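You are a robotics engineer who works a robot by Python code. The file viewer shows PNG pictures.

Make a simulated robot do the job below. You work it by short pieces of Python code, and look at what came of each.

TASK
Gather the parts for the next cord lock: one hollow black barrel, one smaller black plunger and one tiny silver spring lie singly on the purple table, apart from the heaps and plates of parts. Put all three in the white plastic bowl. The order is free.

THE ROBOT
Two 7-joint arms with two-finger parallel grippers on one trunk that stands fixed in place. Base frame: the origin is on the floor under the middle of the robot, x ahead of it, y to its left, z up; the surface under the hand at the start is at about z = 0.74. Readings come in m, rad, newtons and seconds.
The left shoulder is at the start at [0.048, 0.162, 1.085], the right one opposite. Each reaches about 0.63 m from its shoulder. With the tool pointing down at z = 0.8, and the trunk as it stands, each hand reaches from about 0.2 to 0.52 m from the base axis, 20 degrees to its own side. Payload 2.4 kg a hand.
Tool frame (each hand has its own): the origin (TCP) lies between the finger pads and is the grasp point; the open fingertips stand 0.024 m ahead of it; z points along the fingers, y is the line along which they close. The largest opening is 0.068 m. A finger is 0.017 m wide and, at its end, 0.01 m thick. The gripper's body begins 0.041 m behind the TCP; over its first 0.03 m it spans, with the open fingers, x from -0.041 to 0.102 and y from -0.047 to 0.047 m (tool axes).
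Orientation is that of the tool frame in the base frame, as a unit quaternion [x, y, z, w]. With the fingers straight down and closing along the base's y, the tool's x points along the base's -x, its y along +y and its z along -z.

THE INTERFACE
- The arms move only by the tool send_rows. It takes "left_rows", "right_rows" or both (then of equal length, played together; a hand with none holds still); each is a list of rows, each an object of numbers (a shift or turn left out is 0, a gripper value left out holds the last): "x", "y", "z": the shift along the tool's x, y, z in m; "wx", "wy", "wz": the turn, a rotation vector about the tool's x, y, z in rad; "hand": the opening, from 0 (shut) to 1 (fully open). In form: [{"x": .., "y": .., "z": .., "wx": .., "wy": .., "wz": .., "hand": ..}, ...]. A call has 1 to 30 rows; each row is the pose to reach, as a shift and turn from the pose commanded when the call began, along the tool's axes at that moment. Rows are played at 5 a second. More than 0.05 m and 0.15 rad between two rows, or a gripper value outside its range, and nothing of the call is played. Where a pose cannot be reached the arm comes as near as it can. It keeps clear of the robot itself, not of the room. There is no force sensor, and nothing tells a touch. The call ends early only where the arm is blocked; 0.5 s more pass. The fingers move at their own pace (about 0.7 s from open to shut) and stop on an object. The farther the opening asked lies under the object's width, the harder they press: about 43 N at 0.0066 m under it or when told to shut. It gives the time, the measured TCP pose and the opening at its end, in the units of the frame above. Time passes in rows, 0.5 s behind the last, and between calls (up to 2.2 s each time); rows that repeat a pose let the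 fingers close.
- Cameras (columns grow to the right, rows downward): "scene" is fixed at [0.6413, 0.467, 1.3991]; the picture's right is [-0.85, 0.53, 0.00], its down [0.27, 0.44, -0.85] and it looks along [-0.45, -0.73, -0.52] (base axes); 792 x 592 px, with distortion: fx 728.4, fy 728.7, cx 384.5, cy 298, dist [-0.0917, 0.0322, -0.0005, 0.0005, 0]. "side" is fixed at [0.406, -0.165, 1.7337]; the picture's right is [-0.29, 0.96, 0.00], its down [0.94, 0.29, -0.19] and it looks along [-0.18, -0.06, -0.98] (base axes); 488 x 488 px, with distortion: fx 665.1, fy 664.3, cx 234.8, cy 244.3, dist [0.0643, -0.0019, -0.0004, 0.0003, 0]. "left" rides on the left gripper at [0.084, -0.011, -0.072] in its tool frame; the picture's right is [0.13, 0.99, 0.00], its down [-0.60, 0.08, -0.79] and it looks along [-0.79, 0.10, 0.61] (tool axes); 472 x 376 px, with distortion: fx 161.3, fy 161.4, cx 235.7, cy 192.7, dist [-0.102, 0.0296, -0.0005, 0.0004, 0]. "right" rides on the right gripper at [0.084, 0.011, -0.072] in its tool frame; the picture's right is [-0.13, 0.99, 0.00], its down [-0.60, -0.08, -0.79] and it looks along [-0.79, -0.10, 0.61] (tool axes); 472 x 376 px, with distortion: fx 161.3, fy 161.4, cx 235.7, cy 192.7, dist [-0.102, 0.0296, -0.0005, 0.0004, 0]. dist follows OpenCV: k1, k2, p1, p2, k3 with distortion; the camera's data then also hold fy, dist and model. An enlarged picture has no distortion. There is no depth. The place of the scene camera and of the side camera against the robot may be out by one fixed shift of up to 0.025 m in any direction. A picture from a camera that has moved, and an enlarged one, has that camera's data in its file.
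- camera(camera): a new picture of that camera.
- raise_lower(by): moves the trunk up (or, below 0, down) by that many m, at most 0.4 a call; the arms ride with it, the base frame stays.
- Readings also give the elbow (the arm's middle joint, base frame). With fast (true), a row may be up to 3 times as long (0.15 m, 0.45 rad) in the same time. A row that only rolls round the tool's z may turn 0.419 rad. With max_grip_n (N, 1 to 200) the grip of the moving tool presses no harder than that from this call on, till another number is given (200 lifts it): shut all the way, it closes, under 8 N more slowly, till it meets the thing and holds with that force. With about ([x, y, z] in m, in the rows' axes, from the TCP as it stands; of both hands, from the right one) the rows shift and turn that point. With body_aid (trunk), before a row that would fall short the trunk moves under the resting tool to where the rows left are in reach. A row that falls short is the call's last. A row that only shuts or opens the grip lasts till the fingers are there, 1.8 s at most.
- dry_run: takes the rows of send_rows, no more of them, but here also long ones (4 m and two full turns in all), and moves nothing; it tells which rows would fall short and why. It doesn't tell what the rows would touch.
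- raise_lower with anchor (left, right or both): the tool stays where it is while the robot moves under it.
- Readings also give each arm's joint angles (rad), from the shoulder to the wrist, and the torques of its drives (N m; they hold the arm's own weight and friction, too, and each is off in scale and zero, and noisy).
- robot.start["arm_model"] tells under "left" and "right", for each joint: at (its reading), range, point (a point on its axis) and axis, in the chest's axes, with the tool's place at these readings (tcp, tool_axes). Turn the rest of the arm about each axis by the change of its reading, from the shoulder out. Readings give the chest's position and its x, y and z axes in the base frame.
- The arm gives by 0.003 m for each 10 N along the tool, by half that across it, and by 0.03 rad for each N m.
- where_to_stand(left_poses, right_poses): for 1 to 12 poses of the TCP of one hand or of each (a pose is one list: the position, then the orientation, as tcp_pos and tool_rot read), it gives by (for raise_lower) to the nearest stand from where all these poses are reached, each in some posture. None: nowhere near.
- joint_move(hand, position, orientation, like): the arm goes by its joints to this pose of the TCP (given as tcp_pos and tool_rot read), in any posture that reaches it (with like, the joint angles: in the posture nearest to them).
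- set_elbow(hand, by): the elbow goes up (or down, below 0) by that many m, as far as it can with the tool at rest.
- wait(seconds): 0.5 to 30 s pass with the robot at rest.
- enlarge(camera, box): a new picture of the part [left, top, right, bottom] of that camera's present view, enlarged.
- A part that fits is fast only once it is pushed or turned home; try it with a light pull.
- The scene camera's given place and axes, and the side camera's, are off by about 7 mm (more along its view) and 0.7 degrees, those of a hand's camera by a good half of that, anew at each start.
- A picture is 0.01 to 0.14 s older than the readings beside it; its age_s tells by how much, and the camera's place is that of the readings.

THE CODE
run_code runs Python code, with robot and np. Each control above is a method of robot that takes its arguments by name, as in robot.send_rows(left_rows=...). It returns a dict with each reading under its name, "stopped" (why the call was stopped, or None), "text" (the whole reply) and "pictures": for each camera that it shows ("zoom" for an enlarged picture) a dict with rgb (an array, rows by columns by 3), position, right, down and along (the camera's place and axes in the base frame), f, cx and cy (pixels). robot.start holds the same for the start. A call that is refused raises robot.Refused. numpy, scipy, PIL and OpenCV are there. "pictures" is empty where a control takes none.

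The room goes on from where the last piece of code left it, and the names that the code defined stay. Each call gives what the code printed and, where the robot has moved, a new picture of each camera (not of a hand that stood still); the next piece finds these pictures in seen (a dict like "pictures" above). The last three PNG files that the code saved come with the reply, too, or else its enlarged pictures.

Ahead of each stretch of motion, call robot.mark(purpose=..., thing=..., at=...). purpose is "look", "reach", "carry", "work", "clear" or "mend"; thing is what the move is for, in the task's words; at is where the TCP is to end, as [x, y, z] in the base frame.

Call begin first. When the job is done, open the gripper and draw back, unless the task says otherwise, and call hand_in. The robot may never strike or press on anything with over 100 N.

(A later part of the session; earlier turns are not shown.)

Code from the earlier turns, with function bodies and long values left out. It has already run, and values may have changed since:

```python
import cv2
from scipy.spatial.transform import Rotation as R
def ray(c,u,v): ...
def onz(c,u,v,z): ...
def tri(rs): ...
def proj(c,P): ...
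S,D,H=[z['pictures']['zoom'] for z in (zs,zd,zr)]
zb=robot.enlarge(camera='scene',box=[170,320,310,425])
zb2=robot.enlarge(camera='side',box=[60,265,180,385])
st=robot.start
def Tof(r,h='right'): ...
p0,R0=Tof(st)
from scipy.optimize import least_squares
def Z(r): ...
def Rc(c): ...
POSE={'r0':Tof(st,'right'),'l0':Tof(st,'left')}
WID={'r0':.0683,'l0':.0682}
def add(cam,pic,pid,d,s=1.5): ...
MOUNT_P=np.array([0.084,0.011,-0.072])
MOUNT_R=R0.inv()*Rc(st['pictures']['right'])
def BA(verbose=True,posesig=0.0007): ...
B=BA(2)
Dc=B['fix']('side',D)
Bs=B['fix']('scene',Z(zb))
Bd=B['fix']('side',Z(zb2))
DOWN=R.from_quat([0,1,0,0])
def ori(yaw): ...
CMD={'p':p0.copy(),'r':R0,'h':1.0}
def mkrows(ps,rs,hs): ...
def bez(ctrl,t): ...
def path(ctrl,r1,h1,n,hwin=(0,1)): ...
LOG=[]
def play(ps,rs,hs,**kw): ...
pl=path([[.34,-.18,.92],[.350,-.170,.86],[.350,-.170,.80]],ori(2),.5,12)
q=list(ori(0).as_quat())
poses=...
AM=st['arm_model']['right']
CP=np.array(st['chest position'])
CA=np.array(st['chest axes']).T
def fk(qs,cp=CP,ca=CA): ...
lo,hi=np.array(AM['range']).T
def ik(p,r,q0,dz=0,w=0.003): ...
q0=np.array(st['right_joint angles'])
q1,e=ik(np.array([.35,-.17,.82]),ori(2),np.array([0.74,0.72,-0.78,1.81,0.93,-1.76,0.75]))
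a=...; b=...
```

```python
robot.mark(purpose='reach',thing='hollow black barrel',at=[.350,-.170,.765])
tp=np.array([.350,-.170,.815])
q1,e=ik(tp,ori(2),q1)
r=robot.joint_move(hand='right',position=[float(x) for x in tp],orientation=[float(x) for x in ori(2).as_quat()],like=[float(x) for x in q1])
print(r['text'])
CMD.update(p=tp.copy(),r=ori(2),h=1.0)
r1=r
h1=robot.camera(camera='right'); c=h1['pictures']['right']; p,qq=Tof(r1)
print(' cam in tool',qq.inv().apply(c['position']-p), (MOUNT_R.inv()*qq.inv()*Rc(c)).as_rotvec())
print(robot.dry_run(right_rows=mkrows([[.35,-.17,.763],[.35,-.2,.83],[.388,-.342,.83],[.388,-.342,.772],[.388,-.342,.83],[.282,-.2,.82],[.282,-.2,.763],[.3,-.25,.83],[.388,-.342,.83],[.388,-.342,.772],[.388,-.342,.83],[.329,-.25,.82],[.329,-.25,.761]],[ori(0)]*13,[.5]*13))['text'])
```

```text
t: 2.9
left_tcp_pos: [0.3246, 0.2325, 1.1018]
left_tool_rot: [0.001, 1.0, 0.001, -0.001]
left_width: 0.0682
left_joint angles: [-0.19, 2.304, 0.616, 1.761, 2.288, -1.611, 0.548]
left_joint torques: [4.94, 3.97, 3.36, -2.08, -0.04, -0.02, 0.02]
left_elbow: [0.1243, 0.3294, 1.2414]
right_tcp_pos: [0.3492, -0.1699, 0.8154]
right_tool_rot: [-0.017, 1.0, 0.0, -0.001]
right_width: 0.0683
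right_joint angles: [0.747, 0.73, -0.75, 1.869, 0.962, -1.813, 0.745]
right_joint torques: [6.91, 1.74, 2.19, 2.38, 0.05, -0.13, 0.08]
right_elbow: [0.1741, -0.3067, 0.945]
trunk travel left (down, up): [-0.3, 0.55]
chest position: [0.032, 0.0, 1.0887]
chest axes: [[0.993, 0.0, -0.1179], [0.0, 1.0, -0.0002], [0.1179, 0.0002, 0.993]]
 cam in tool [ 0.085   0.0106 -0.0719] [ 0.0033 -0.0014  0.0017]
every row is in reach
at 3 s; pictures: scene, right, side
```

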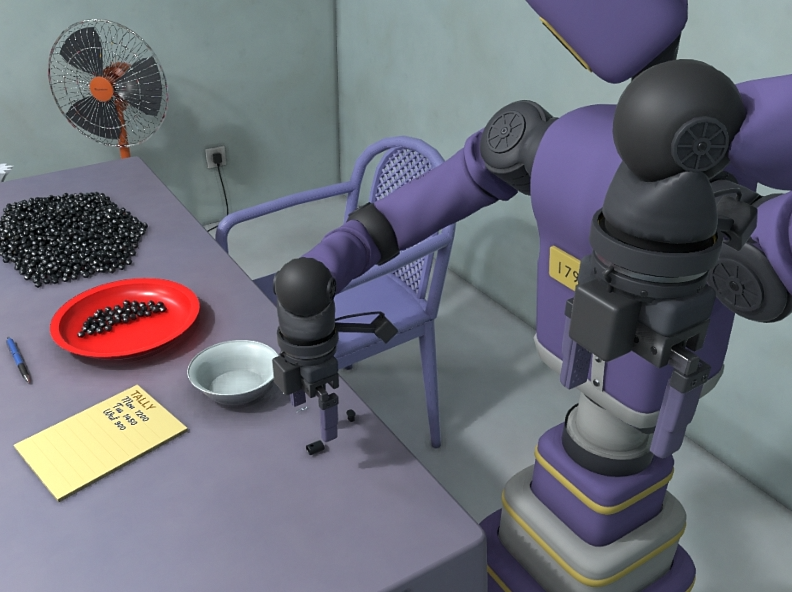

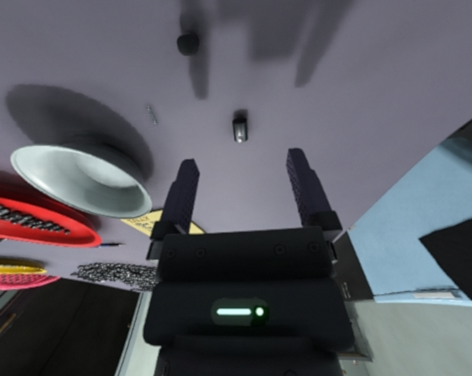

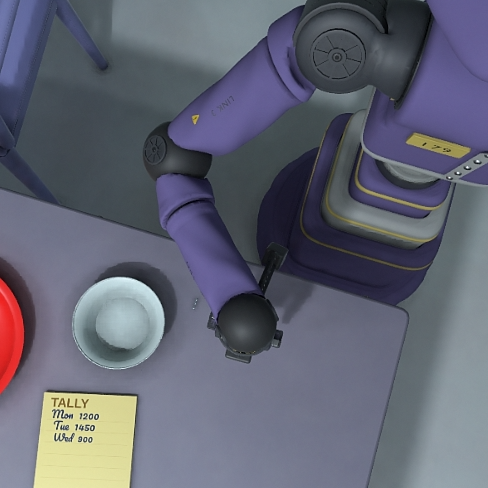

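```python
a1=robot.enlarge(camera='right',box=[202,98,278,158])
a2=robot.enlarge(camera='right',box=[115,85,191,145])
a3=robot.enlarge(camera='scene',box=[265,380,385,470])
```

```text
at 3 s; pictures: 034_zoom.png, 035_zoom.png, 036_zoom.png
```

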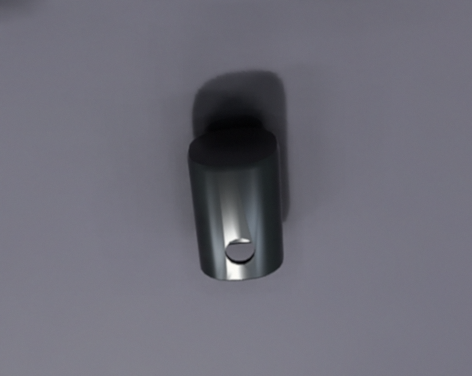

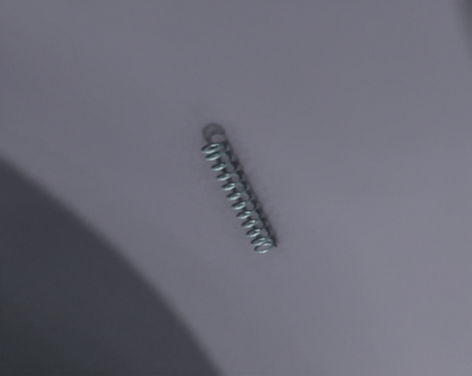

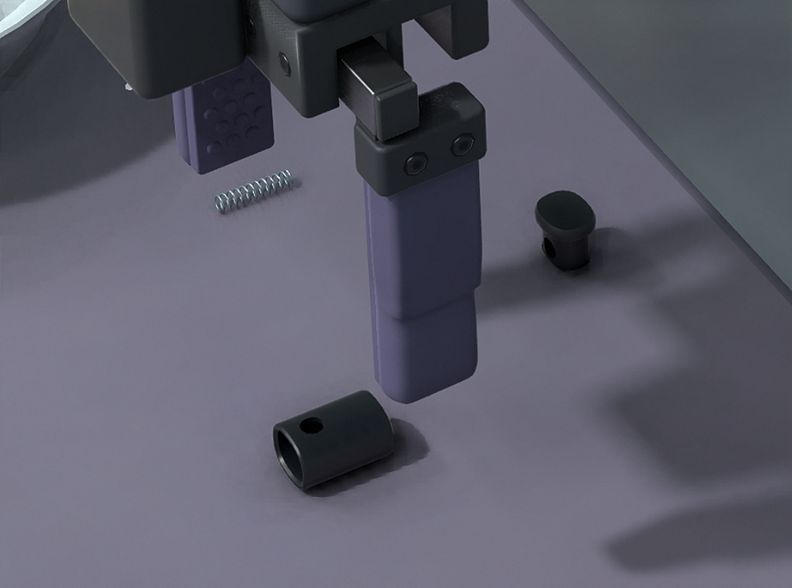

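```python
a4=robot.enlarge(camera='right',box=[150,15,226,75])
a5=robot.enlarge(camera='right',box=[110,190,210,260])
```

```text
at 3 s; pictures: 037_zoom.png, 038_zoom.png
```

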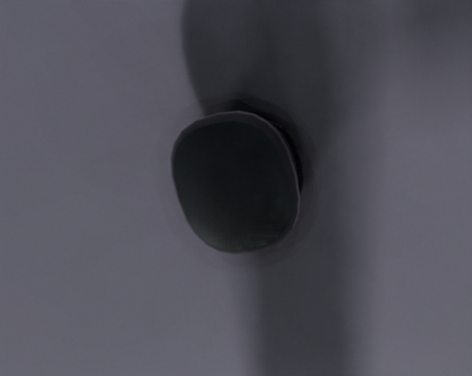

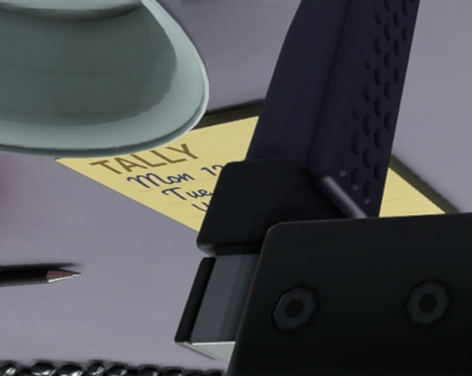

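```python
def pose_est(r,pic,cmd=None):
    p,qq=Tof(r); rc=Rc(pic)*MOUNT_R.inv(); pc=pic['position']-rc.apply(MOUNT_P)
    ps=[p,pc]+([cmd] if cmd is not None else [])
    return np.mean(ps,axis=0),R.concatenate([qq,rc]).mean()
MOUNT_R=R.from_matrix(np.array([[-.13,.99,0],[-.6,-.08,-.79],[-.79,-.1,.61]]).T)
print(MOUNT_R.as_matrix().T)
MOUNT_R=R.concatenate([R0.inv()*Rc(st['pictures']['right']),Tof(r1)[1].inv()*Rc(Z(a1))]).mean()
POSE['r0']=pose_est(st,st['pictures']['right'])
POSE['r1']=pose_est(r1,Z(a1),tp); WID['r1']=.0683
print(POSE['r0'][0],POSE['r1'][0])
add('right',Z(a1),'r1',{'bh':(240,250)},2)
add('right',Z(a2),'r1',{'sn':(213,151),'sf':(263,245)},3)
add('right',Z(a4),'r1',{'pt':(235,183)},4)
add('right',Z(a5),'r1',{'n1':(56,159)},3)
add('scene',Z(a3),None,{('F','r1',-1,-1):(199,174),('F','r1',1,-1):(274,146),('F','r1',-1,1):(375,378)},2)
B=BA(2,posesig=.0008)
```

```text
[[-0.1291  0.9916 -0.0016]
 [-0.6029 -0.0798 -0.7938]
 [-0.7873 -0.1015  0.6082]]
[ 0.2537 -0.3069  1.0382] [ 0.3491 -0.1701  0.8152]
scene None sn [-1.6 -1.5]
scene None sf [0.2 0.4]
scene None pt [0.9 0.4]
scene None bh [0.6 0.3]
side None sn [0.3 2.3]
side None sf [-0.7 -2.3]
side None pt [0.5 0.4]
side None bh [-0.4 -0.3]
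right r0 sn [0.8 0.8]
right r0 sf [-0.6 -0.3]
right r0 pt [0.1 0. ]
right r0 bh [-0.4  0.6]
right r0 n1 [-0.4 -0.1]
right r0 n2 [ 0.2 -0.2]
right r0 n3 [ 0.5 -0.8]
right r0 n4 [-0.1  0.2]
scene None n1 [-0.2  0.3]
scene None n2 [ 0.  -0.1]
scene None n3 [-0.3 -0.3]
scene None n4 [0.1 0.1]
side None n1 [ 0.3 -0.1]
side None n2 [-0.1  0.1]
right r0 ('F', 'r0', 1, -1) [-0.2 -0.3]
right r0 ('F', 'r0', -1, -1) [0.3 0.1]
right r0 ('F', 'r0', 1, 1) [-0.8 -0.5]
right r0 ('F', 'r0', -1, 1) [0.6 0.9]
scene None ('F', 'r0', -1, -1) [-0.8  1. ]
scene None ('F', 'r0', 1, -1) [-0.1 -0.3]
scene None ('F', 'r0', -1, 1) [ 0.8 -0.2]
scene None ('F', 'l0', -1, -1) [-0.4  1.2]
scene None ('F', 'l0', 1, -1) [ 0.  -0.7]
scene None ('F', 'l0', -1, 1) [-0.2 -0.4]
right r1 bh [0.2 0.2]
right r1 sn [ 0.3 -4.6]
right r1 sf [1.8 2.1]
right r1 pt [-2.3  1.3]
right r1 n1 [-0.6  1.3]
scene None ('F', 'r1', -1, -1) [0.9 0.5]
scene None ('F', 'r1', 1, -1) [-0.9 -0.7]
scene None ('F', 'r1', -1, 1) [0.6 0.2]
cost 11.149792692594737 cams {'scene': array([ 0.0005, -0.0016,  0.0023,  0.0037, -0.0014, -0.0041]), 'side': array([ 0.0007,  0.0022,  0.0032, -0.0042,  0.0037,  0.0013]), 'right': array([-0.0038, -0.0008,  0.0028, -0.0007, -0.0021,  0.0023])} sh [-0.0032 -0.0058 -0.0198] g [ 0.0007 -0.0005] pp {'l0': array([-0.0002,  0.0002,  0.0001,  0.    ,  0.    ,  0.    ]), 'r0': array([ 0.0001, -0.0001,  0.0002,  0.0002,  0.0001,  0.0004]), 'r1': array([ 0.0001, -0.    , -0.0002, -0.0002, -0.0002,  0.0003])}
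bh [ 0.3538 -0.1697  0.7511] [0.0008 0.0008 0.0009]
n1 [ 0.5078 -0.4144  0.7459] [0.001  0.0014 0.0014]
n2 [ 0.4763 -0.2888  0.746 ] [0.001  0.0011 0.0013]
n3 [ 0.6505 -0.2454  0.7453] [0.0013 0.0016 0.0017]
n4 [ 0.6821 -0.3707  0.746 ] [0.0013 0.0019 0.0019]
pt [ 0.2809 -0.1986  0.7522] [0.0008 0.0008 0.001 ]
sf [ 0.3357 -0.2499  0.7413] [0.0008 0.0009 0.001 ]
sn [ 0.3195 -0.2495  0.7416] [0.0008 0.0009 0.001 ]
at 3 s; pictures: none, as the robot has not moved
```

```python
robot.mark(purpose='reach',thing='hollow black barrel',at=[.349,-.170,.766])
ps,rs,hs=path([[.349,-.1699,.79],[.349,-.1699,.766]],ori(2),.38,6,hwin=(0,.8))
ps+= [ps[-1]]; rs+=[rs[-1]]; hs+=[0.0]
r2=play(ps,rs,hs,max_grip_n=15)
b1=robot.enlarge(camera='right',box=[198,135,274,195])
b2=robot.enlarge(camera='scene',box=[265,385,385,475])
```

```text
stopped None t 7.0 cmd [ 0.349  -0.1699  0.766 ] read [ 0.348  -0.1697  0.7667] diff [-0.001   0.0002  0.0007] rot [0.002  0.002  0.0029] w 0.0139
at 7 s; pictures: scene, right, side, 040_zoom.png, 041_zoom.png
```

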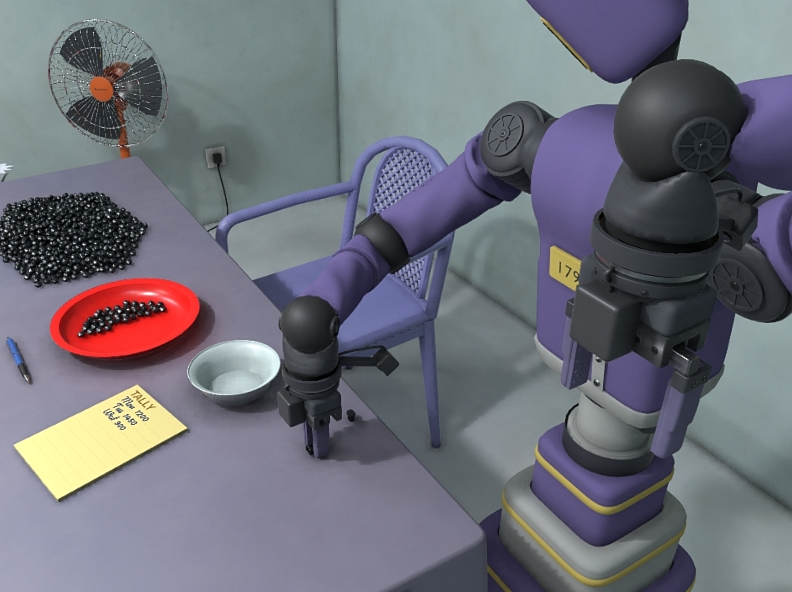

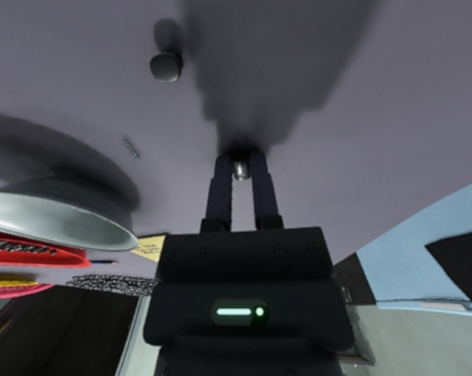

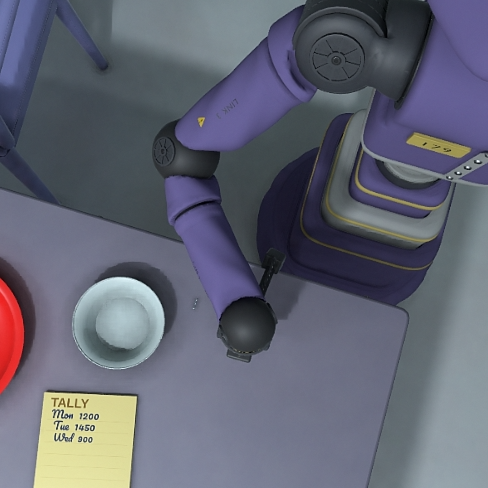

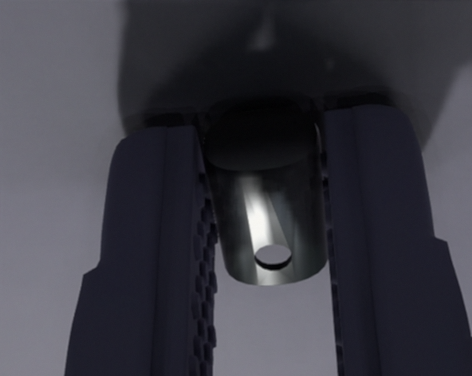

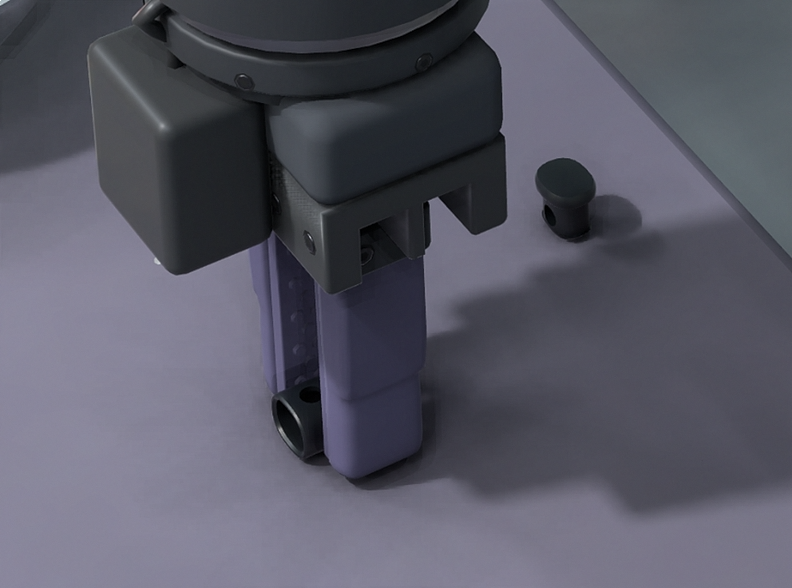

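```python
b3=robot.enlarge(camera='right',box=[95,118,171,178])
b4=robot.enlarge(camera='right',box=[128,35,204,95])
Bs=B['fix']('scene',Z(zb)); Bd=B['fix']('side',Z(zb2))
print('rim',tri([ray(Bs,364,262),ray(Bd,238,235)]))
# floor edge: scene pixels on the far edge of the floor against the circle seen from above
for zf in (.741,.743,.745,.747):
    cs=np.array([onz(Bd,u,v,zf) for u,v in [(145,240),(362,240),(253,131),(253,349)]]); c0=cs.mean(0); rr=np.linalg.norm(cs-c0,axis=1).mean()
    print(zf,c0,rr,[round(float(np.linalg.norm(onz(Bs,u,v,zf)-c0)),4) for u,v in [(400,280),(300,300),(490,296),(245,343),(530,335)]])
BOWL=np.array([.387,-.3412])
def clear(ps,low=.027):
    for p in ps:
        d=np.linalg.norm(p[:2]-BOWL); print(p,'r %.3f'%d,'low-rim %.3f'%(p[2]-low-.778))
tgt=[BOWL[0]+.015,BOWL[1]-.008,.773]
pl=path([[.349,-.17,.84],[.375,-.255,.85],[tgt[0],tgt[1],.87],tgt],ori(2),0,14)
clear(pl[0])
```

```text
rim (array([ 0.387 , -0.3406,  0.7777]), [0.00011581365003343581, 0.00011581365003357289])
0.741 [ 0.3861 -0.3416  0.741 ] 0.03862461121498972 [0.0404, 0.0414, 0.0404, 0.0397, 0.0393]
0.743 [ 0.3862 -0.3412  0.743 ] 0.03854491961452023 [0.038, 0.0392, 0.0388, 0.0384, 0.0388]
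0.745 [ 0.3862 -0.3409  0.745 ] 0.03846522801405069 [0.0357, 0.0371, 0.0372, 0.0372, 0.0383]
0.747 [ 0.3862 -0.3405  0.747 ] 0.038385536413581146 [0.0333, 0.0351, 0.0357, 0.0361, 0.038]
[ 0.349  -0.17    0.7694] r 0.175 low-rim -0.036
[ 0.3493 -0.171   0.7793] r 0.174 low-rim -0.026
[ 0.3508 -0.1758  0.7945] r 0.169 low-rim -0.011
[ 0.3544 -0.1877  0.8117] r 0.157 low-rim 0.007
[ 0.3603 -0.2074  0.8266] r 0.136 low-rim 0.022
[ 0.3678 -0.2327  0.8371] r 0.110 low-rim 0.032
[ 0.3762 -0.2608  0.8428] r 0.081 low-rim 0.038
[ 0.3846 -0.2895  0.8428] r 0.052 low-rim 0.038
[ 0.3923 -0.3158  0.8356] r 0.026 low-rim 0.031
[ 0.398  -0.3353  0.8205] r 0.012 low-rim 0.015
[ 0.4008 -0.3451  0.8019] r 0.014 low-rim -0.003
[ 0.4018 -0.3485  0.7863] r 0.016 low-rim -0.019
[ 0.402  -0.3492  0.7764] r 0.017 low-rim -0.029
[ 0.402  -0.3492  0.773 ] r 0.017 low-rim -0.032
at 7 s; pictures: 043_zoom.png, 044_zoom.png
```

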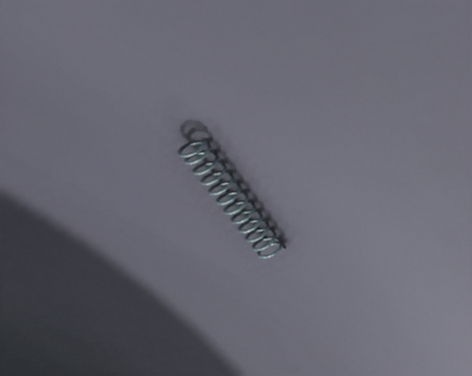

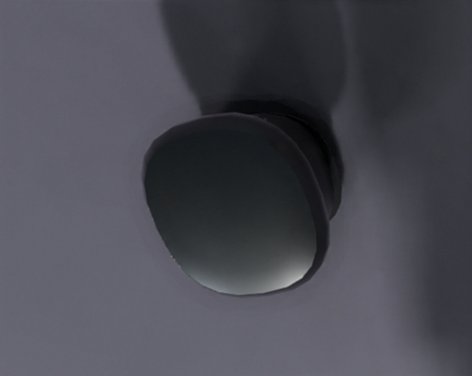

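```python
POSE['r2']=pose_est(r2,Z(b1),np.array([.349,-.1699,.766])); WID['r2']=.0139
add('right',Z(b3),'r2',{'sn':(194,152),'sf':(268,248)},3)
add('right',Z(b1),'r2',{('F','r2',1,-1):(195,126),('F','r2',1,1):(326,111)},2)
BOWL=np.array([.3865,-.341])
tgt=[BOWL[0]+.015,BOWL[1]-.008,.771]
robot.mark(purpose='carry',thing='hollow black barrel',at=[float(x) for x in tgt])
pl=path([[.349,-.17,.83],[.375,-.255,.835],[tgt[0],tgt[1],.86],tgt],ori(2),0,13)
r3=play(*pl)
c1=robot.enlarge(camera='right',box=[160,100,320,228])
c2=robot.enlarge(camera='scene',box=[170,320,310,425])
```

```text
stopped None t 10.7 cmd [ 0.4015 -0.349   0.771 ] read [ 0.4012 -0.3491  0.7715] diff [-0.0003 -0.0001  0.0005] rot [ 0.002   0.     -0.0011] w 0.0139
at 11 s; pictures: scene, right, side, 046_zoom.png, 047_zoom.png
```

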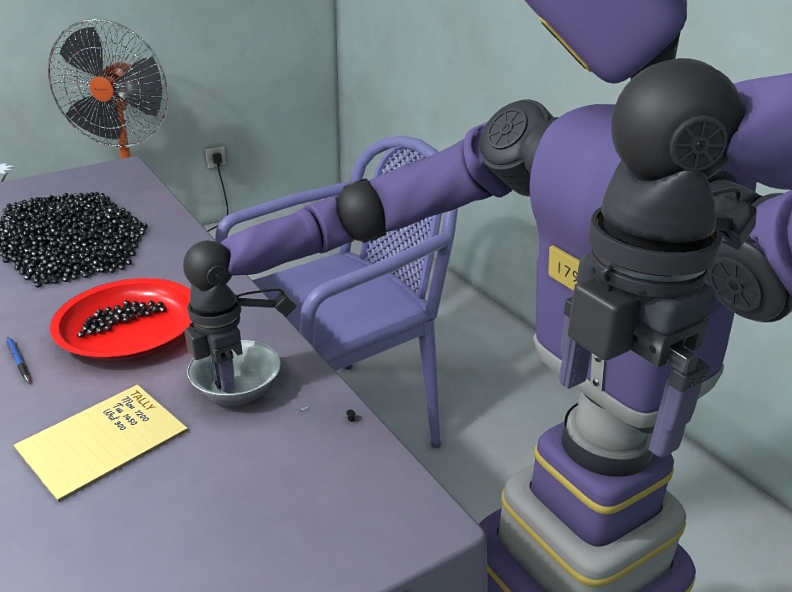

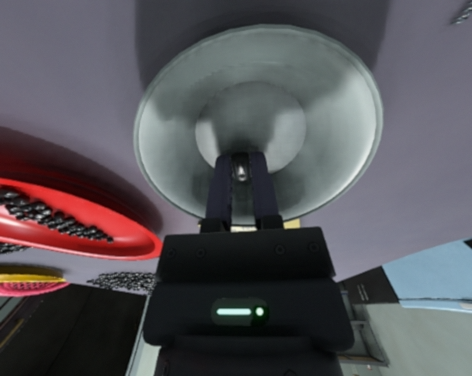

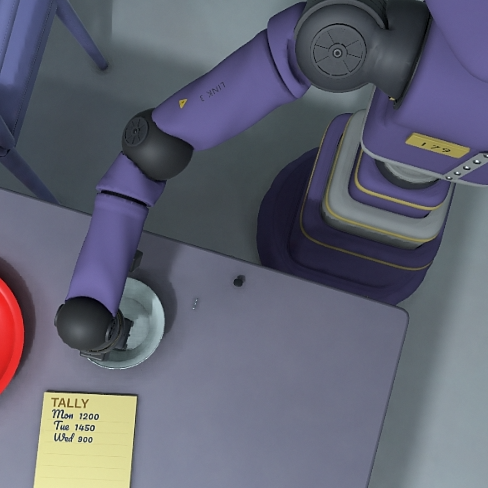

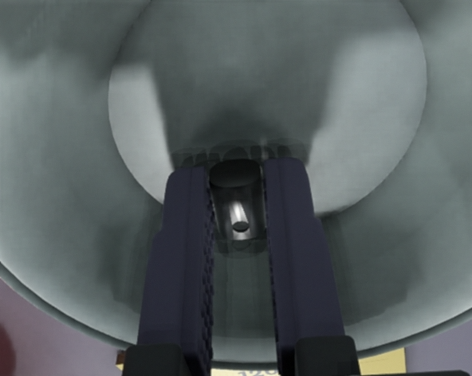

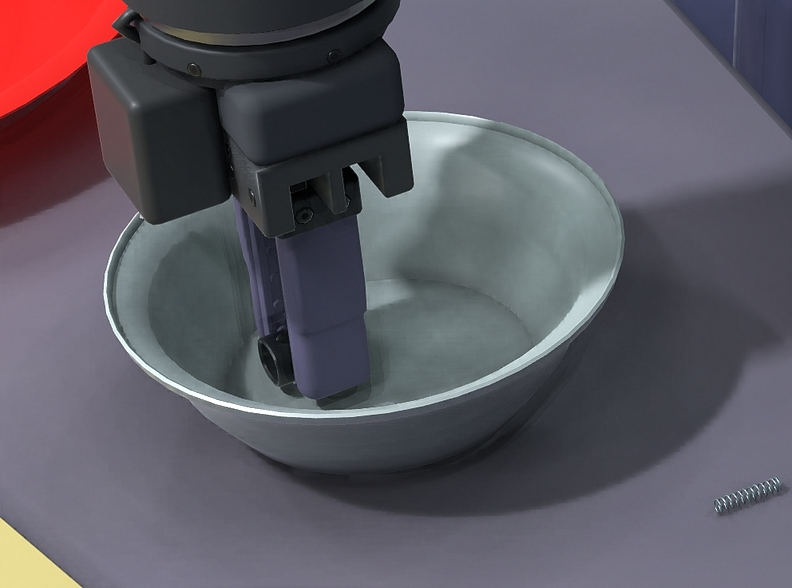

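```python
B=BA(1,posesig=.0008)
Dc=B['fix']('side',D)
g=D['rgb'].astype(float).mean(2)
m=(g[85:135,280:338]<48).astype(np.uint8)
ys,xs=np.nonzero(m); Pp=np.array([onz(Dc,x+280,y+85,.751)[:2] for x,y in zip(xs,ys)])
c0=Pp.mean(0); w,v=np.linalg.eigh(np.cov(Pp.T)); print(c0,4*np.sqrt(w),np.degrees(np.arctan2(v[1,0],v[0,0])))
pic=B['fix']('right',Z(a4),POSE['r1'])
out=[(172,160),(183,130),(205,117),(235,111),(262,119),(283,140),(295,170),(300,200),(293,229),(270,246),(237,253),(210,245),(190,224),(178,195)]
Pp=np.array([onz(pic,u,v,.7505)[:2] for u,v in out]); print(Pp)
el=cv2.fitEllipse((Pp*1000).astype(np.float32)); print(el)
```

```text
cost 12.477290289613158 cams {'scene': array([ 0.0004, -0.0014,  0.0021,  0.0037, -0.001 , -0.0043]), 'side': array([ 0.0006,  0.0021,  0.0031, -0.0038,  0.0036,  0.0012]), 'right': array([-0.0038, -0.0007,  0.0025, -0.0007, -0.0018,  0.0023])} sh [-0.0028 -0.0055 -0.0193] g [ 0.0008 -0.0004] pp {'l0': array([-0.0002,  0.0003,  0.    ,  0.    ,  0.    ,  0.0001]), 'r0': array([ 0.0001, -0.0003,  0.0003,  0.0003,  0.0001,  0.0005]), 'r1': array([ 0.0002,  0.    , -0.0003, -0.0004, -0.0003,  0.0004]), 'r2': array([-0.0001,  0.    ,  0.0001,  0.0001, -0.    , -0.    ])}
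bh [ 0.3538 -0.1697  0.7509] [0.0007 0.0007 0.0008]
n1 [ 0.5079 -0.4146  0.7457] [0.0009 0.0014 0.0013]
n2 [ 0.4765 -0.2889  0.7458] [0.0008 0.0011 0.0011]
n3 [ 0.6508 -0.2454  0.7451] [0.0012 0.0016 0.0015]
n4 [ 0.6824 -0.3709  0.7458] [0.0012 0.0019 0.0017]
pt [ 0.2809 -0.1987  0.752 ] [0.0007 0.0007 0.0009]
sf [ 0.3356 -0.2501  0.7409] [0.0007 0.0008 0.0008]
sn [ 0.3196 -0.2495  0.7415] [0.0007 0.0008 0.0009]
[ 0.2799 -0.1988] [0.013  0.0139] -154.3983687164146
[[ 0.2784 -0.2052]
 [ 0.2763 -0.203 ]
 [ 0.2756 -0.2003]
 [ 0.2754 -0.1969]
 [ 0.2763 -0.1942]
 [ 0.2781 -0.1925]
 [ 0.2805 -0.1919]
 [ 0.2829 -0.192 ]
 [ 0.2852 -0.1935]
 [ 0.2863 -0.1967]
 [ 0.2866 -0.2007]
 [ 0.2856 -0.2036]
 [ 0.2836 -0.2053]
 [ 0.2811 -0.2057]]
((281.0158386230469, -198.76568603515625), (11.597989082336426, 14.318277359008789), 2.579434394836426)
at 11 s; pictures: none, as the robot has not moved
```

```python
robot.mark(purpose='clear',thing='hollow black barrel',at=[float(x) for x in CMD['p']])
r=play([CMD['p']],[CMD['r']],[.34])
assert r['right_width']>.02
tgt=[.281,-.1988,.767]
robot.mark(purpose='reach',thing='smaller black plunger',at=tgt)
ps,rs,hs=path([[CMD['p'][0],CMD['p'][1],.865],[.33,-.26,.83],[tgt[0],tgt[1],.84],[tgt[0],tgt[1],.83],tgt],ori(2),.42,15,hwin=(.25,.6))
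clear(ps,.024)
r4=play(ps,rs,hs)
d1=robot.enlarge(camera='right',box=[198,135,274,195])
d2=robot.enlarge(camera='scene',box=[285,355,405,445])
```

```text
stopped None t 11.5 cmd [ 0.4015 -0.349   0.771 ] read [ 0.4012 -0.3482  0.7714] diff [-0.0003  0.0008  0.0004] rot [ 0.002   0.002  -0.0011] w 0.0228
[ 0.4015 -0.349   0.774 ] r 0.017 low-rim -0.028
[ 0.401  -0.3484  0.7829] r 0.016 low-rim -0.019
[ 0.3987 -0.3455  0.7968] r 0.013 low-rim -0.005
[ 0.3921 -0.3373  0.8127] r 0.007 low-rim 0.011
[ 0.38   -0.3222  0.8254] r 0.020 low-rim 0.023
[ 0.3642 -0.3025  0.8327] r 0.044 low-rim 0.031
[ 0.3467 -0.2807  0.8358] r 0.072 low-rim 0.034
[ 0.3287 -0.2582  0.8358] r 0.101 low-rim 0.034
[ 0.3111 -0.2364  0.8333] r 0.129 low-rim 0.031
[ 0.2952 -0.2166  0.8267] r 0.154 low-rim 0.025
[ 0.2844 -0.203   0.8118] r 0.172 low-rim 0.010
[ 0.2814 -0.1993  0.7933] r 0.176 low-rim -0.009
[ 0.281  -0.1988  0.7789] r 0.177 low-rim -0.023
[ 0.281  -0.1988  0.77  ] r 0.177 low-rim -0.032
[ 0.281  -0.1988  0.767 ] r 0.177 low-rim -0.035
stopped None t 15.7 cmd [ 0.281  -0.1988  0.767 ] read [ 0.2804 -0.1987  0.7671] diff [-0.0006  0.0001  0.0001] rot [ 0.002   0.002  -0.0011] w 0.0291
at 16 s; pictures: scene, right, side, 051_zoom.png, 052_zoom.png
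```

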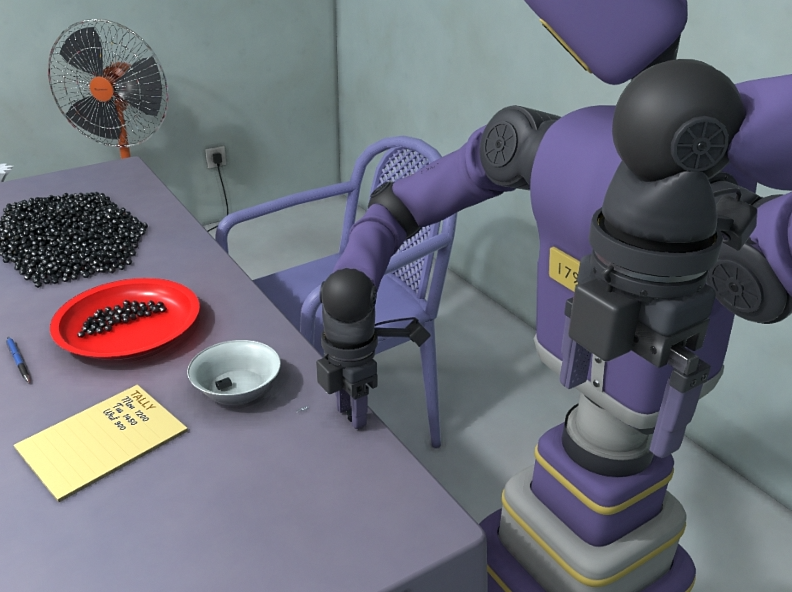

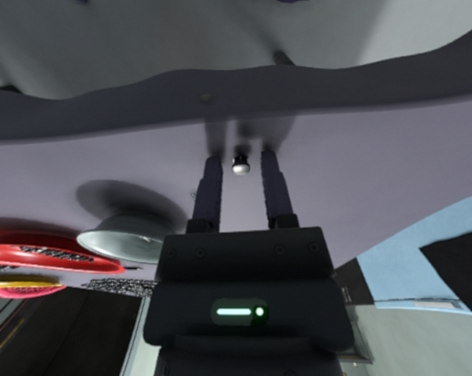

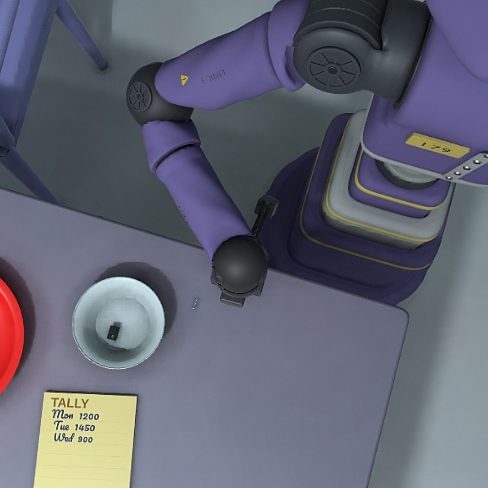

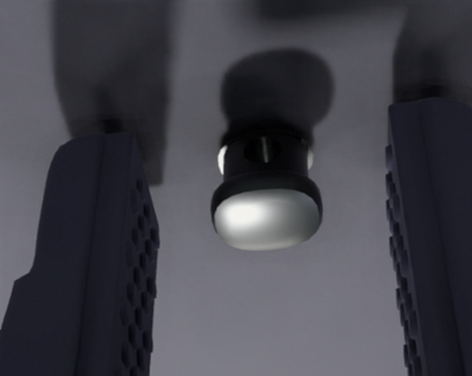

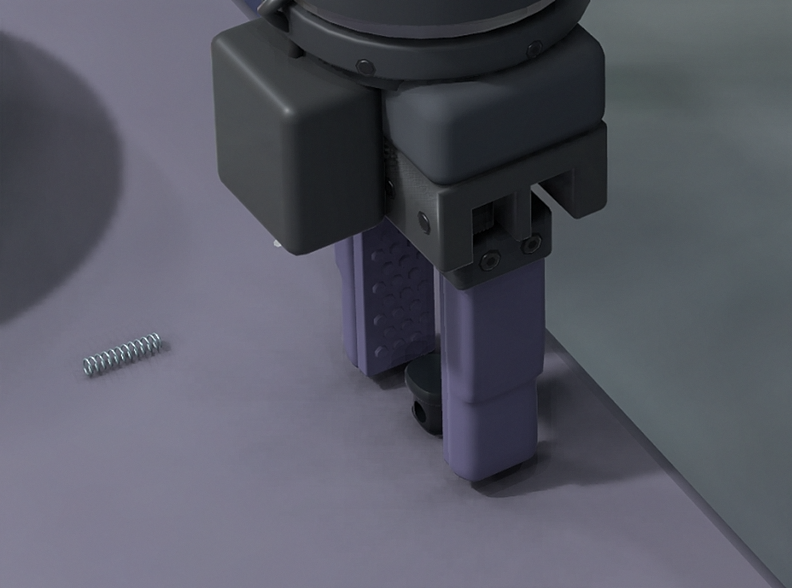

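```python
POSE['r4']=pose_est(r4,Z(d1),np.array([.281,-.1988,.767])); WID['r4']=.0289
add('scene',Z(d2),None,{('F','r4',-1,-1):(367,376)},2)
add('right',Z(d1),'r4',{('F','r4',1,-1):(133,132),('F','r4',-1,-1):(158,224),('F','r4',1,1):(390,105)},2)
r=play([CMD['p']],[CMD['r']],[0.0],max_grip_n=12)
assert .009<r['right_width']<.016
d3=robot.enlarge(camera='right',box=[198,135,274,195])
tgt=[BOWL[0]-.017,BOWL[1]-.008,.7717]
robot.mark(purpose='carry',thing='smaller black plunger',at=[float(x) for x in tgt])
pl=path([[.281,-.1988,.835],[.325,-.275,.84],[tgt[0],tgt[1],.84],[tgt[0],tgt[1],.845],tgt],ori(2),0,13)
clear(pl[0],.028)
r5=play(*pl)
e1=robot.enlarge(camera='right',box=[180,115,300,211])
e2=robot.enlarge(camera='scene',box=[170,320,310,425])
```

```text
stopped None t 17.5 cmd [ 0.281  -0.1988  0.767 ] read [ 0.2801 -0.1989  0.7669] diff [-0.0009 -0.0001 -0.0001] rot [ 0.0019  0.004  -0.0011] w 0.013
[ 0.2811 -0.1989  0.7707] r 0.177 low-rim -0.035
[ 0.2819 -0.2004  0.7815] r 0.175 low-rim -0.025
[ 0.2856 -0.2068  0.7972] r 0.168 low-rim -0.009
[ 0.2941 -0.2213  0.8128] r 0.151 low-rim 0.007
[ 0.3065 -0.2426  0.8243] r 0.127 low-rim 0.018
[ 0.3212 -0.2675  0.8317] r 0.098 low-rim 0.026
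[ 0.3367 -0.2939  0.8354] r 0.069 low-rim 0.029
[ 0.3519 -0.3195  0.8348] r 0.041 low-rim 0.029
[ 0.3646 -0.3409  0.8248] r 0.022 low-rim 0.019
[ 0.369  -0.3481  0.8038] r 0.019 low-rim -0.002
[ 0.3695 -0.3489  0.7863] r 0.019 low-rim -0.020
[ 0.3695 -0.349   0.7754] r 0.019 low-rim -0.031
[ 0.3695 -0.349   0.7717] r 0.019 low-rim -0.034
stopped None t 20.3 cmd [ 0.3695 -0.349   0.7717] read [ 0.3699 -0.3492  0.7732] diff [ 0.0004 -0.0002  0.0015] rot [ 0.0019  0.004  -0.0011] w 0.013
at 20 s; pictures: scene, right, side, 055_zoom.png, 057_zoom.png, 058_zoom.png
```

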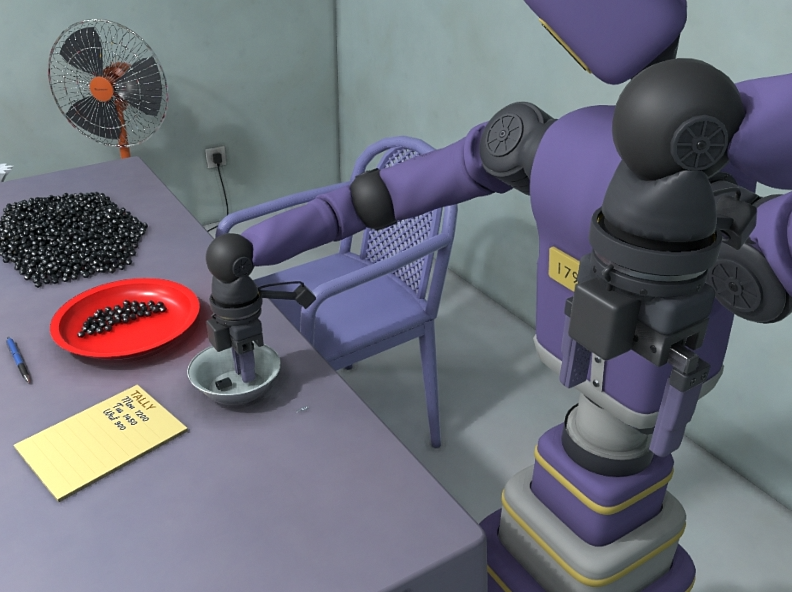

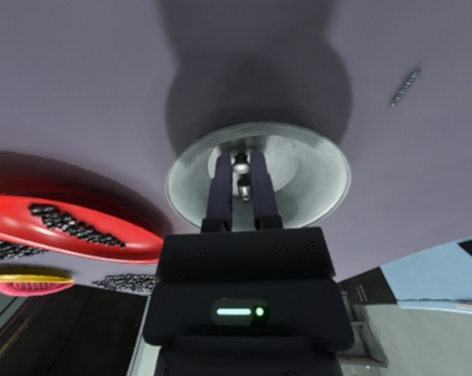

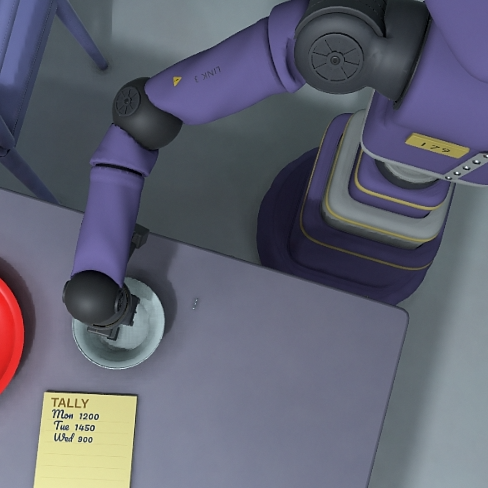

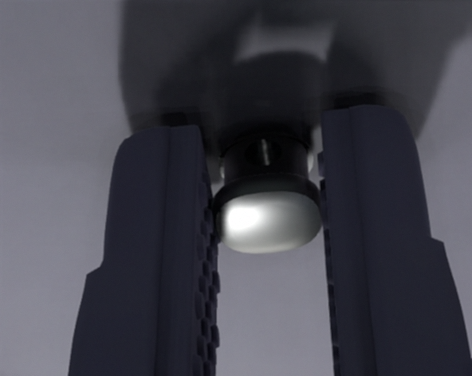

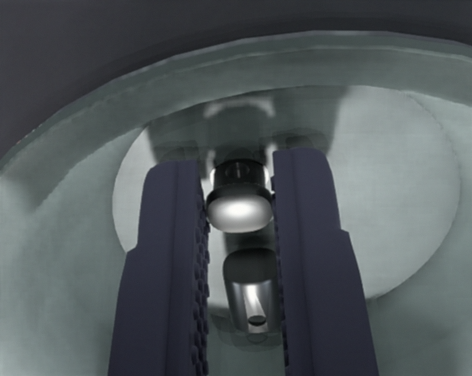

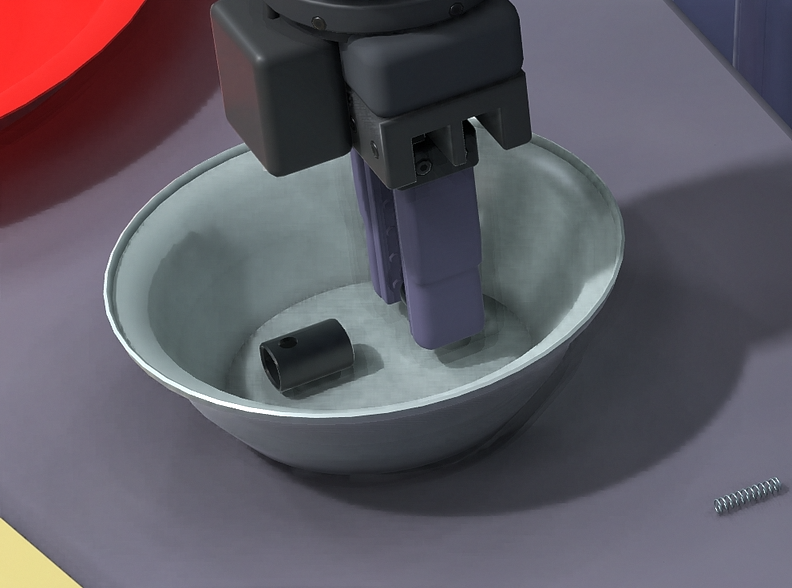

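```python
e3=robot.enlarge(camera='right',box=[368,57,444,117])
e4=robot.enlarge(camera='scene',box=[284,394,324,424])
e5=robot.enlarge(camera='side',box=[180,288,212,320])
for z in (e3,e4,e5): print(Z(z)['f'])
```

```text
909.2
10853.4
10153.3
at 20 s; pictures: 060_zoom.png, 061_zoom.png, 062_zoom.png
```

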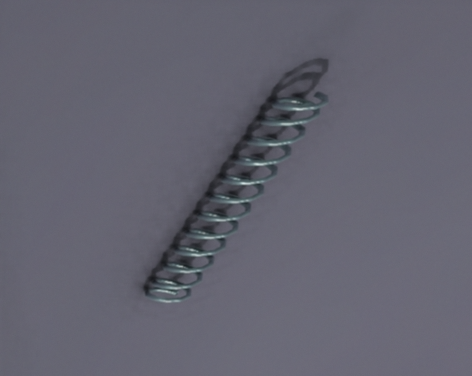

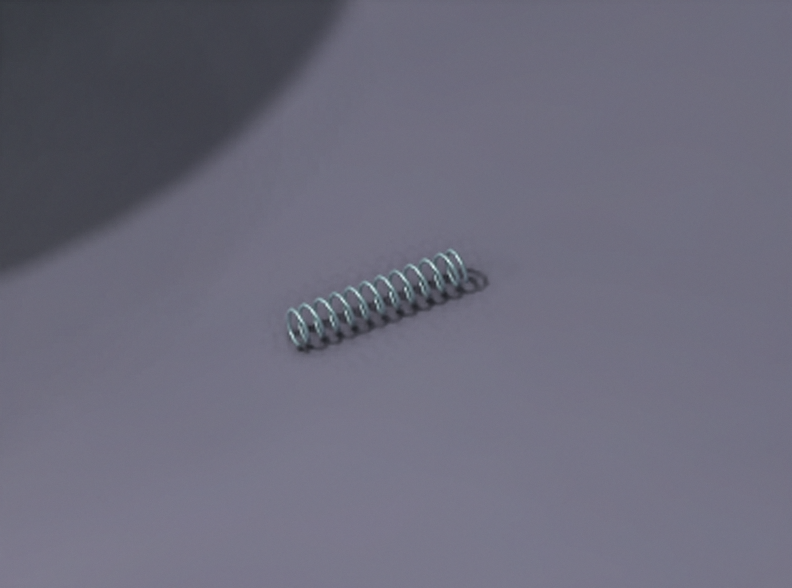

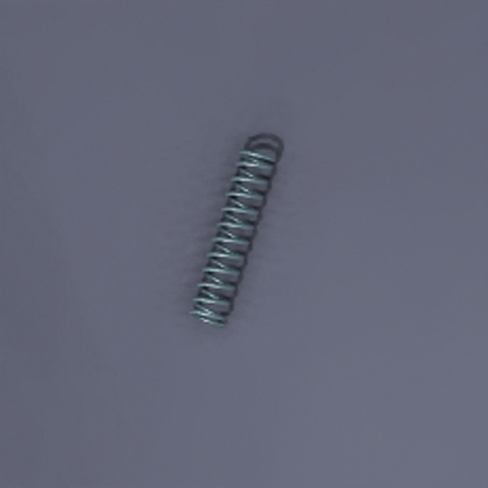

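```python
POSE['r5']=pose_est(r5,Z(e3),np.array(CMD['p'])); WID['r5']=.013
add('right',Z(e3),'r5',{'sn':(301,100),'sf':(168,296)},3)
add('scene',Z(e4),None,{'sn':(458,266),'sf':(297,329)},3)
add('side',Z(e5),None,{'sn':(258,155),'sf':(208,321)},3)
B=BA(2,posesig=.0006)
for k in POSE:
    print(k,POSE[k][0]+B['pp'][k][:3])
```

```text
scene None sn [-2.  -2.5]
scene None sf [ 0.8 -0.1]
scene None pt [0.9 0.3]
scene None bh [0.6 0.2]
side None sn [-0.2  2. ]
side None sf [-0.1 -2.4]
side None pt [0.4 0.2]
side None bh [-0.4 -0.2]
right r0 sn [0.4 1. ]
right r0 sf [-0.  -0.3]
right r0 pt [-0.1  0.1]
right r0 bh [-0.6  0.9]
right r0 n1 [-0.3 -0.3]
right r0 n2 [ 0.2 -0.3]
right r0 n3 [ 0.4 -0.8]
right r0 n4 [-0.1  0.1]
scene None n1 [-0.3  0.1]
scene None n2 [ 0.  -0.1]
scene None n3 [-0.3 -0.3]
scene None n4 [0.  0.1]
side None n1 [ 0.3 -0.1]
side None n2 [-0.1  0.2]
right r0 ('F', 'r0', 1, -1) [-0.1 -0.5]
right r0 ('F', 'r0', -1, -1) [ 0.1 -0.6]
right r0 ('F', 'r0', 1, 1) [-0.2 -0.4]
right r0 ('F', 'r0', -1, 1) [1.1 0.4]
scene None ('F', 'r0', -1, -1) [-0.9  0.8]
scene None ('F', 'r0', 1, -1) [-0.5 -0.4]
scene None ('F', 'r0', -1, 1) [1.1 0. ]
scene None ('F', 'l0', -1, -1) [-0.7  0.9]
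scene None ('F', 'l0', 1, -1) [-0.7 -0.9]
scene None ('F', 'l0', -1, 1) [ 0.2 -0.1]
right r1 bh [0.2 0.1]
right r1 sn [-0.2 -4.6]
right r1 sf [2.8 1.8]
right r1 pt [-1.8  1.3]
right r1 n1 [-0.5  1.1]
scene None ('F', 'r1', -1, -1) [0.9 0.1]
scene None ('F', 'r1', 1, -1) [-1.2 -1. ]
scene None ('F', 'r1', -1, 1) [1.3 0.5]
right r2 sn [-2.2 -2.7]
right r2 sf [3.  3.3]
right r2 ('F', 'r2', 1, -1) [-0.2 -0.6]
right r2 ('F', 'r2', 1, 1) [-1.2  0.6]
scene None ('F', 'r4', -1, -1) [-0.  1.]
right r4 ('F', 'r4', 1, -1) [ 0.3 -0.1]
right r4 ('F', 'r4', -1, -1) [0.8 2.5]
right r4 ('F', 'r4', 1, 1) [-1.2 -0.1]
right r5 sn [1.1 0.6]
right r5 sf [-1.7 -1.1]
scene None sn [-0.5  1.6]
scene None sf [ 0.3 -0.4]
side None sn [0.6 2.4]
side None sf [-0.6 -2.2]
cost 17.266058900227662 cams {'scene': array([ 0.0003, -0.0018,  0.002 ,  0.003 , -0.001 , -0.0038]), 'side': array([ 0.0007,  0.0022,  0.0035, -0.0042,  0.0038,  0.001 ]), 'right': array([-0.0039, -0.0008,  0.0025, -0.0014, -0.0014,  0.0018])} sh [-0.003  -0.0057 -0.0194] g [ 0.0008 -0.0005] pp {'l0': array([-0.0002,  0.0002,  0.    , -0.    ,  0.    ,  0.0001]), 'r0': array([ 0.0001, -0.0001,  0.0001,  0.0001, -0.    ,  0.0006]), 'r1': array([ 0.0002,  0.0002, -0.0003, -0.0005, -0.0002,  0.0005]), 'r2': array([ 0.    ,  0.0002,  0.0001,  0.0001, -0.    , -0.0001]), 'r4': array([-0.0002, -0.0002,  0.0003,  0.0001,  0.    ,  0.0001]), 'r5': array([-0.    , -0.0002, -0.0002,  0.0002,  0.    , -0.    ])}
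bh [ 0.354  -0.1695  0.7509] [0.0005 0.0005 0.0006]
n1 [ 0.508  -0.4142  0.7459] [0.0007 0.001  0.001 ]
n2 [ 0.4766 -0.2886  0.746 ] [0.0006 0.0008 0.0009]
n3 [ 0.6508 -0.2451  0.7455] [0.0008 0.0013 0.0013]
n4 [ 0.6824 -0.3704  0.7462] [0.0008 0.0016 0.0014]
pt [ 0.281  -0.1985  0.7519] [0.0005 0.0005 0.0007]
sf [ 0.3358 -0.2496  0.7413] [0.0004 0.0005 0.0005]
sn [ 0.3197 -0.2496  0.7414] [0.0004 0.0005 0.0005]
r0 [ 0.2538 -0.307   1.0383]
l0 [0.3212 0.2321 1.1014]
r1 [ 0.3493 -0.1699  0.8149]
r2 [ 0.3478 -0.1693  0.7663]
r4 [ 0.2805 -0.199   0.7676]
r5 [ 0.3693 -0.3491  0.7729]
at 20 s; pictures: none, as the robot has not moved
```

```python
robot.mark(purpose='clear',thing='smaller black plunger',at=[float(x) for x in CMD['p']])
r=play([CMD['p']],[CMD['r']],[.32])
assert r['right_width']>.019
tgt=[.3283,-.2496,.7636]
robot.mark(purpose='reach',thing='tiny silver spring',at=tgt)
ps,rs,hs=path([[CMD['p'][0],CMD['p'][1],.85],[.352,-.305,.83],[tgt[0],tgt[1],.85],[tgt[0],tgt[1],.83],tgt],ori(0),.24,14,hwin=(.35,.65))
clear(ps,.024)
r6=play(ps,rs,hs)
k1=robot.enlarge(camera='right',box=[210,138,270,186])
k2=robot.enlarge(camera='scene',box=[270,380,350,440])
k3=robot.enlarge(camera='scene',box=[170,320,310,425])
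```

```text
stopped None t 21.8 cmd [ 0.3695 -0.349   0.7717] read [ 0.3686 -0.3499  0.7715] diff [-0.0009 -0.0009 -0.0002] rot [ 0.0019  0.004  -0.0011] w 0.0222
[ 0.3695 -0.349   0.7742] r 0.019 low-rim -0.028
[ 0.3694 -0.3487  0.7818] r 0.019 low-rim -0.020
[ 0.3688 -0.3472  0.7937] r 0.019 low-rim -0.008
[ 0.3668 -0.3423  0.8089] r 0.020 low-rim 0.007
[ 0.3621 -0.3306  0.8233] r 0.027 low-rim 0.021
[ 0.3547 -0.3127  0.8322] r 0.043 low-rim 0.030
[ 0.3462 -0.2921  0.8355] r 0.063 low-rim 0.034
[ 0.3375 -0.2715  0.8329] r 0.085 low-rim 0.031
[ 0.3311 -0.2562  0.8201] r 0.101 low-rim 0.018
[ 0.3289 -0.251   0.8018] r 0.107 low-rim -0.000
[ 0.3284 -0.2498  0.7858] r 0.108 low-rim -0.016
[ 0.3283 -0.2496  0.7737] r 0.108 low-rim -0.028
[ 0.3283 -0.2496  0.7661] r 0.108 low-rim -0.036
[ 0.3283 -0.2496  0.7636] r 0.108 low-rim -0.038
stopped None t 25.6 cmd [ 0.3283 -0.2496  0.7636] read [ 0.3294 -0.2474  0.7645] diff [0.0011 0.0022 0.0009] rot [-0.004 -0.002 -0.004] w 0.0182
at 26 s; pictures: scene, right, side, 065_zoom.png, 066_zoom.png, 067_zoom.png
```

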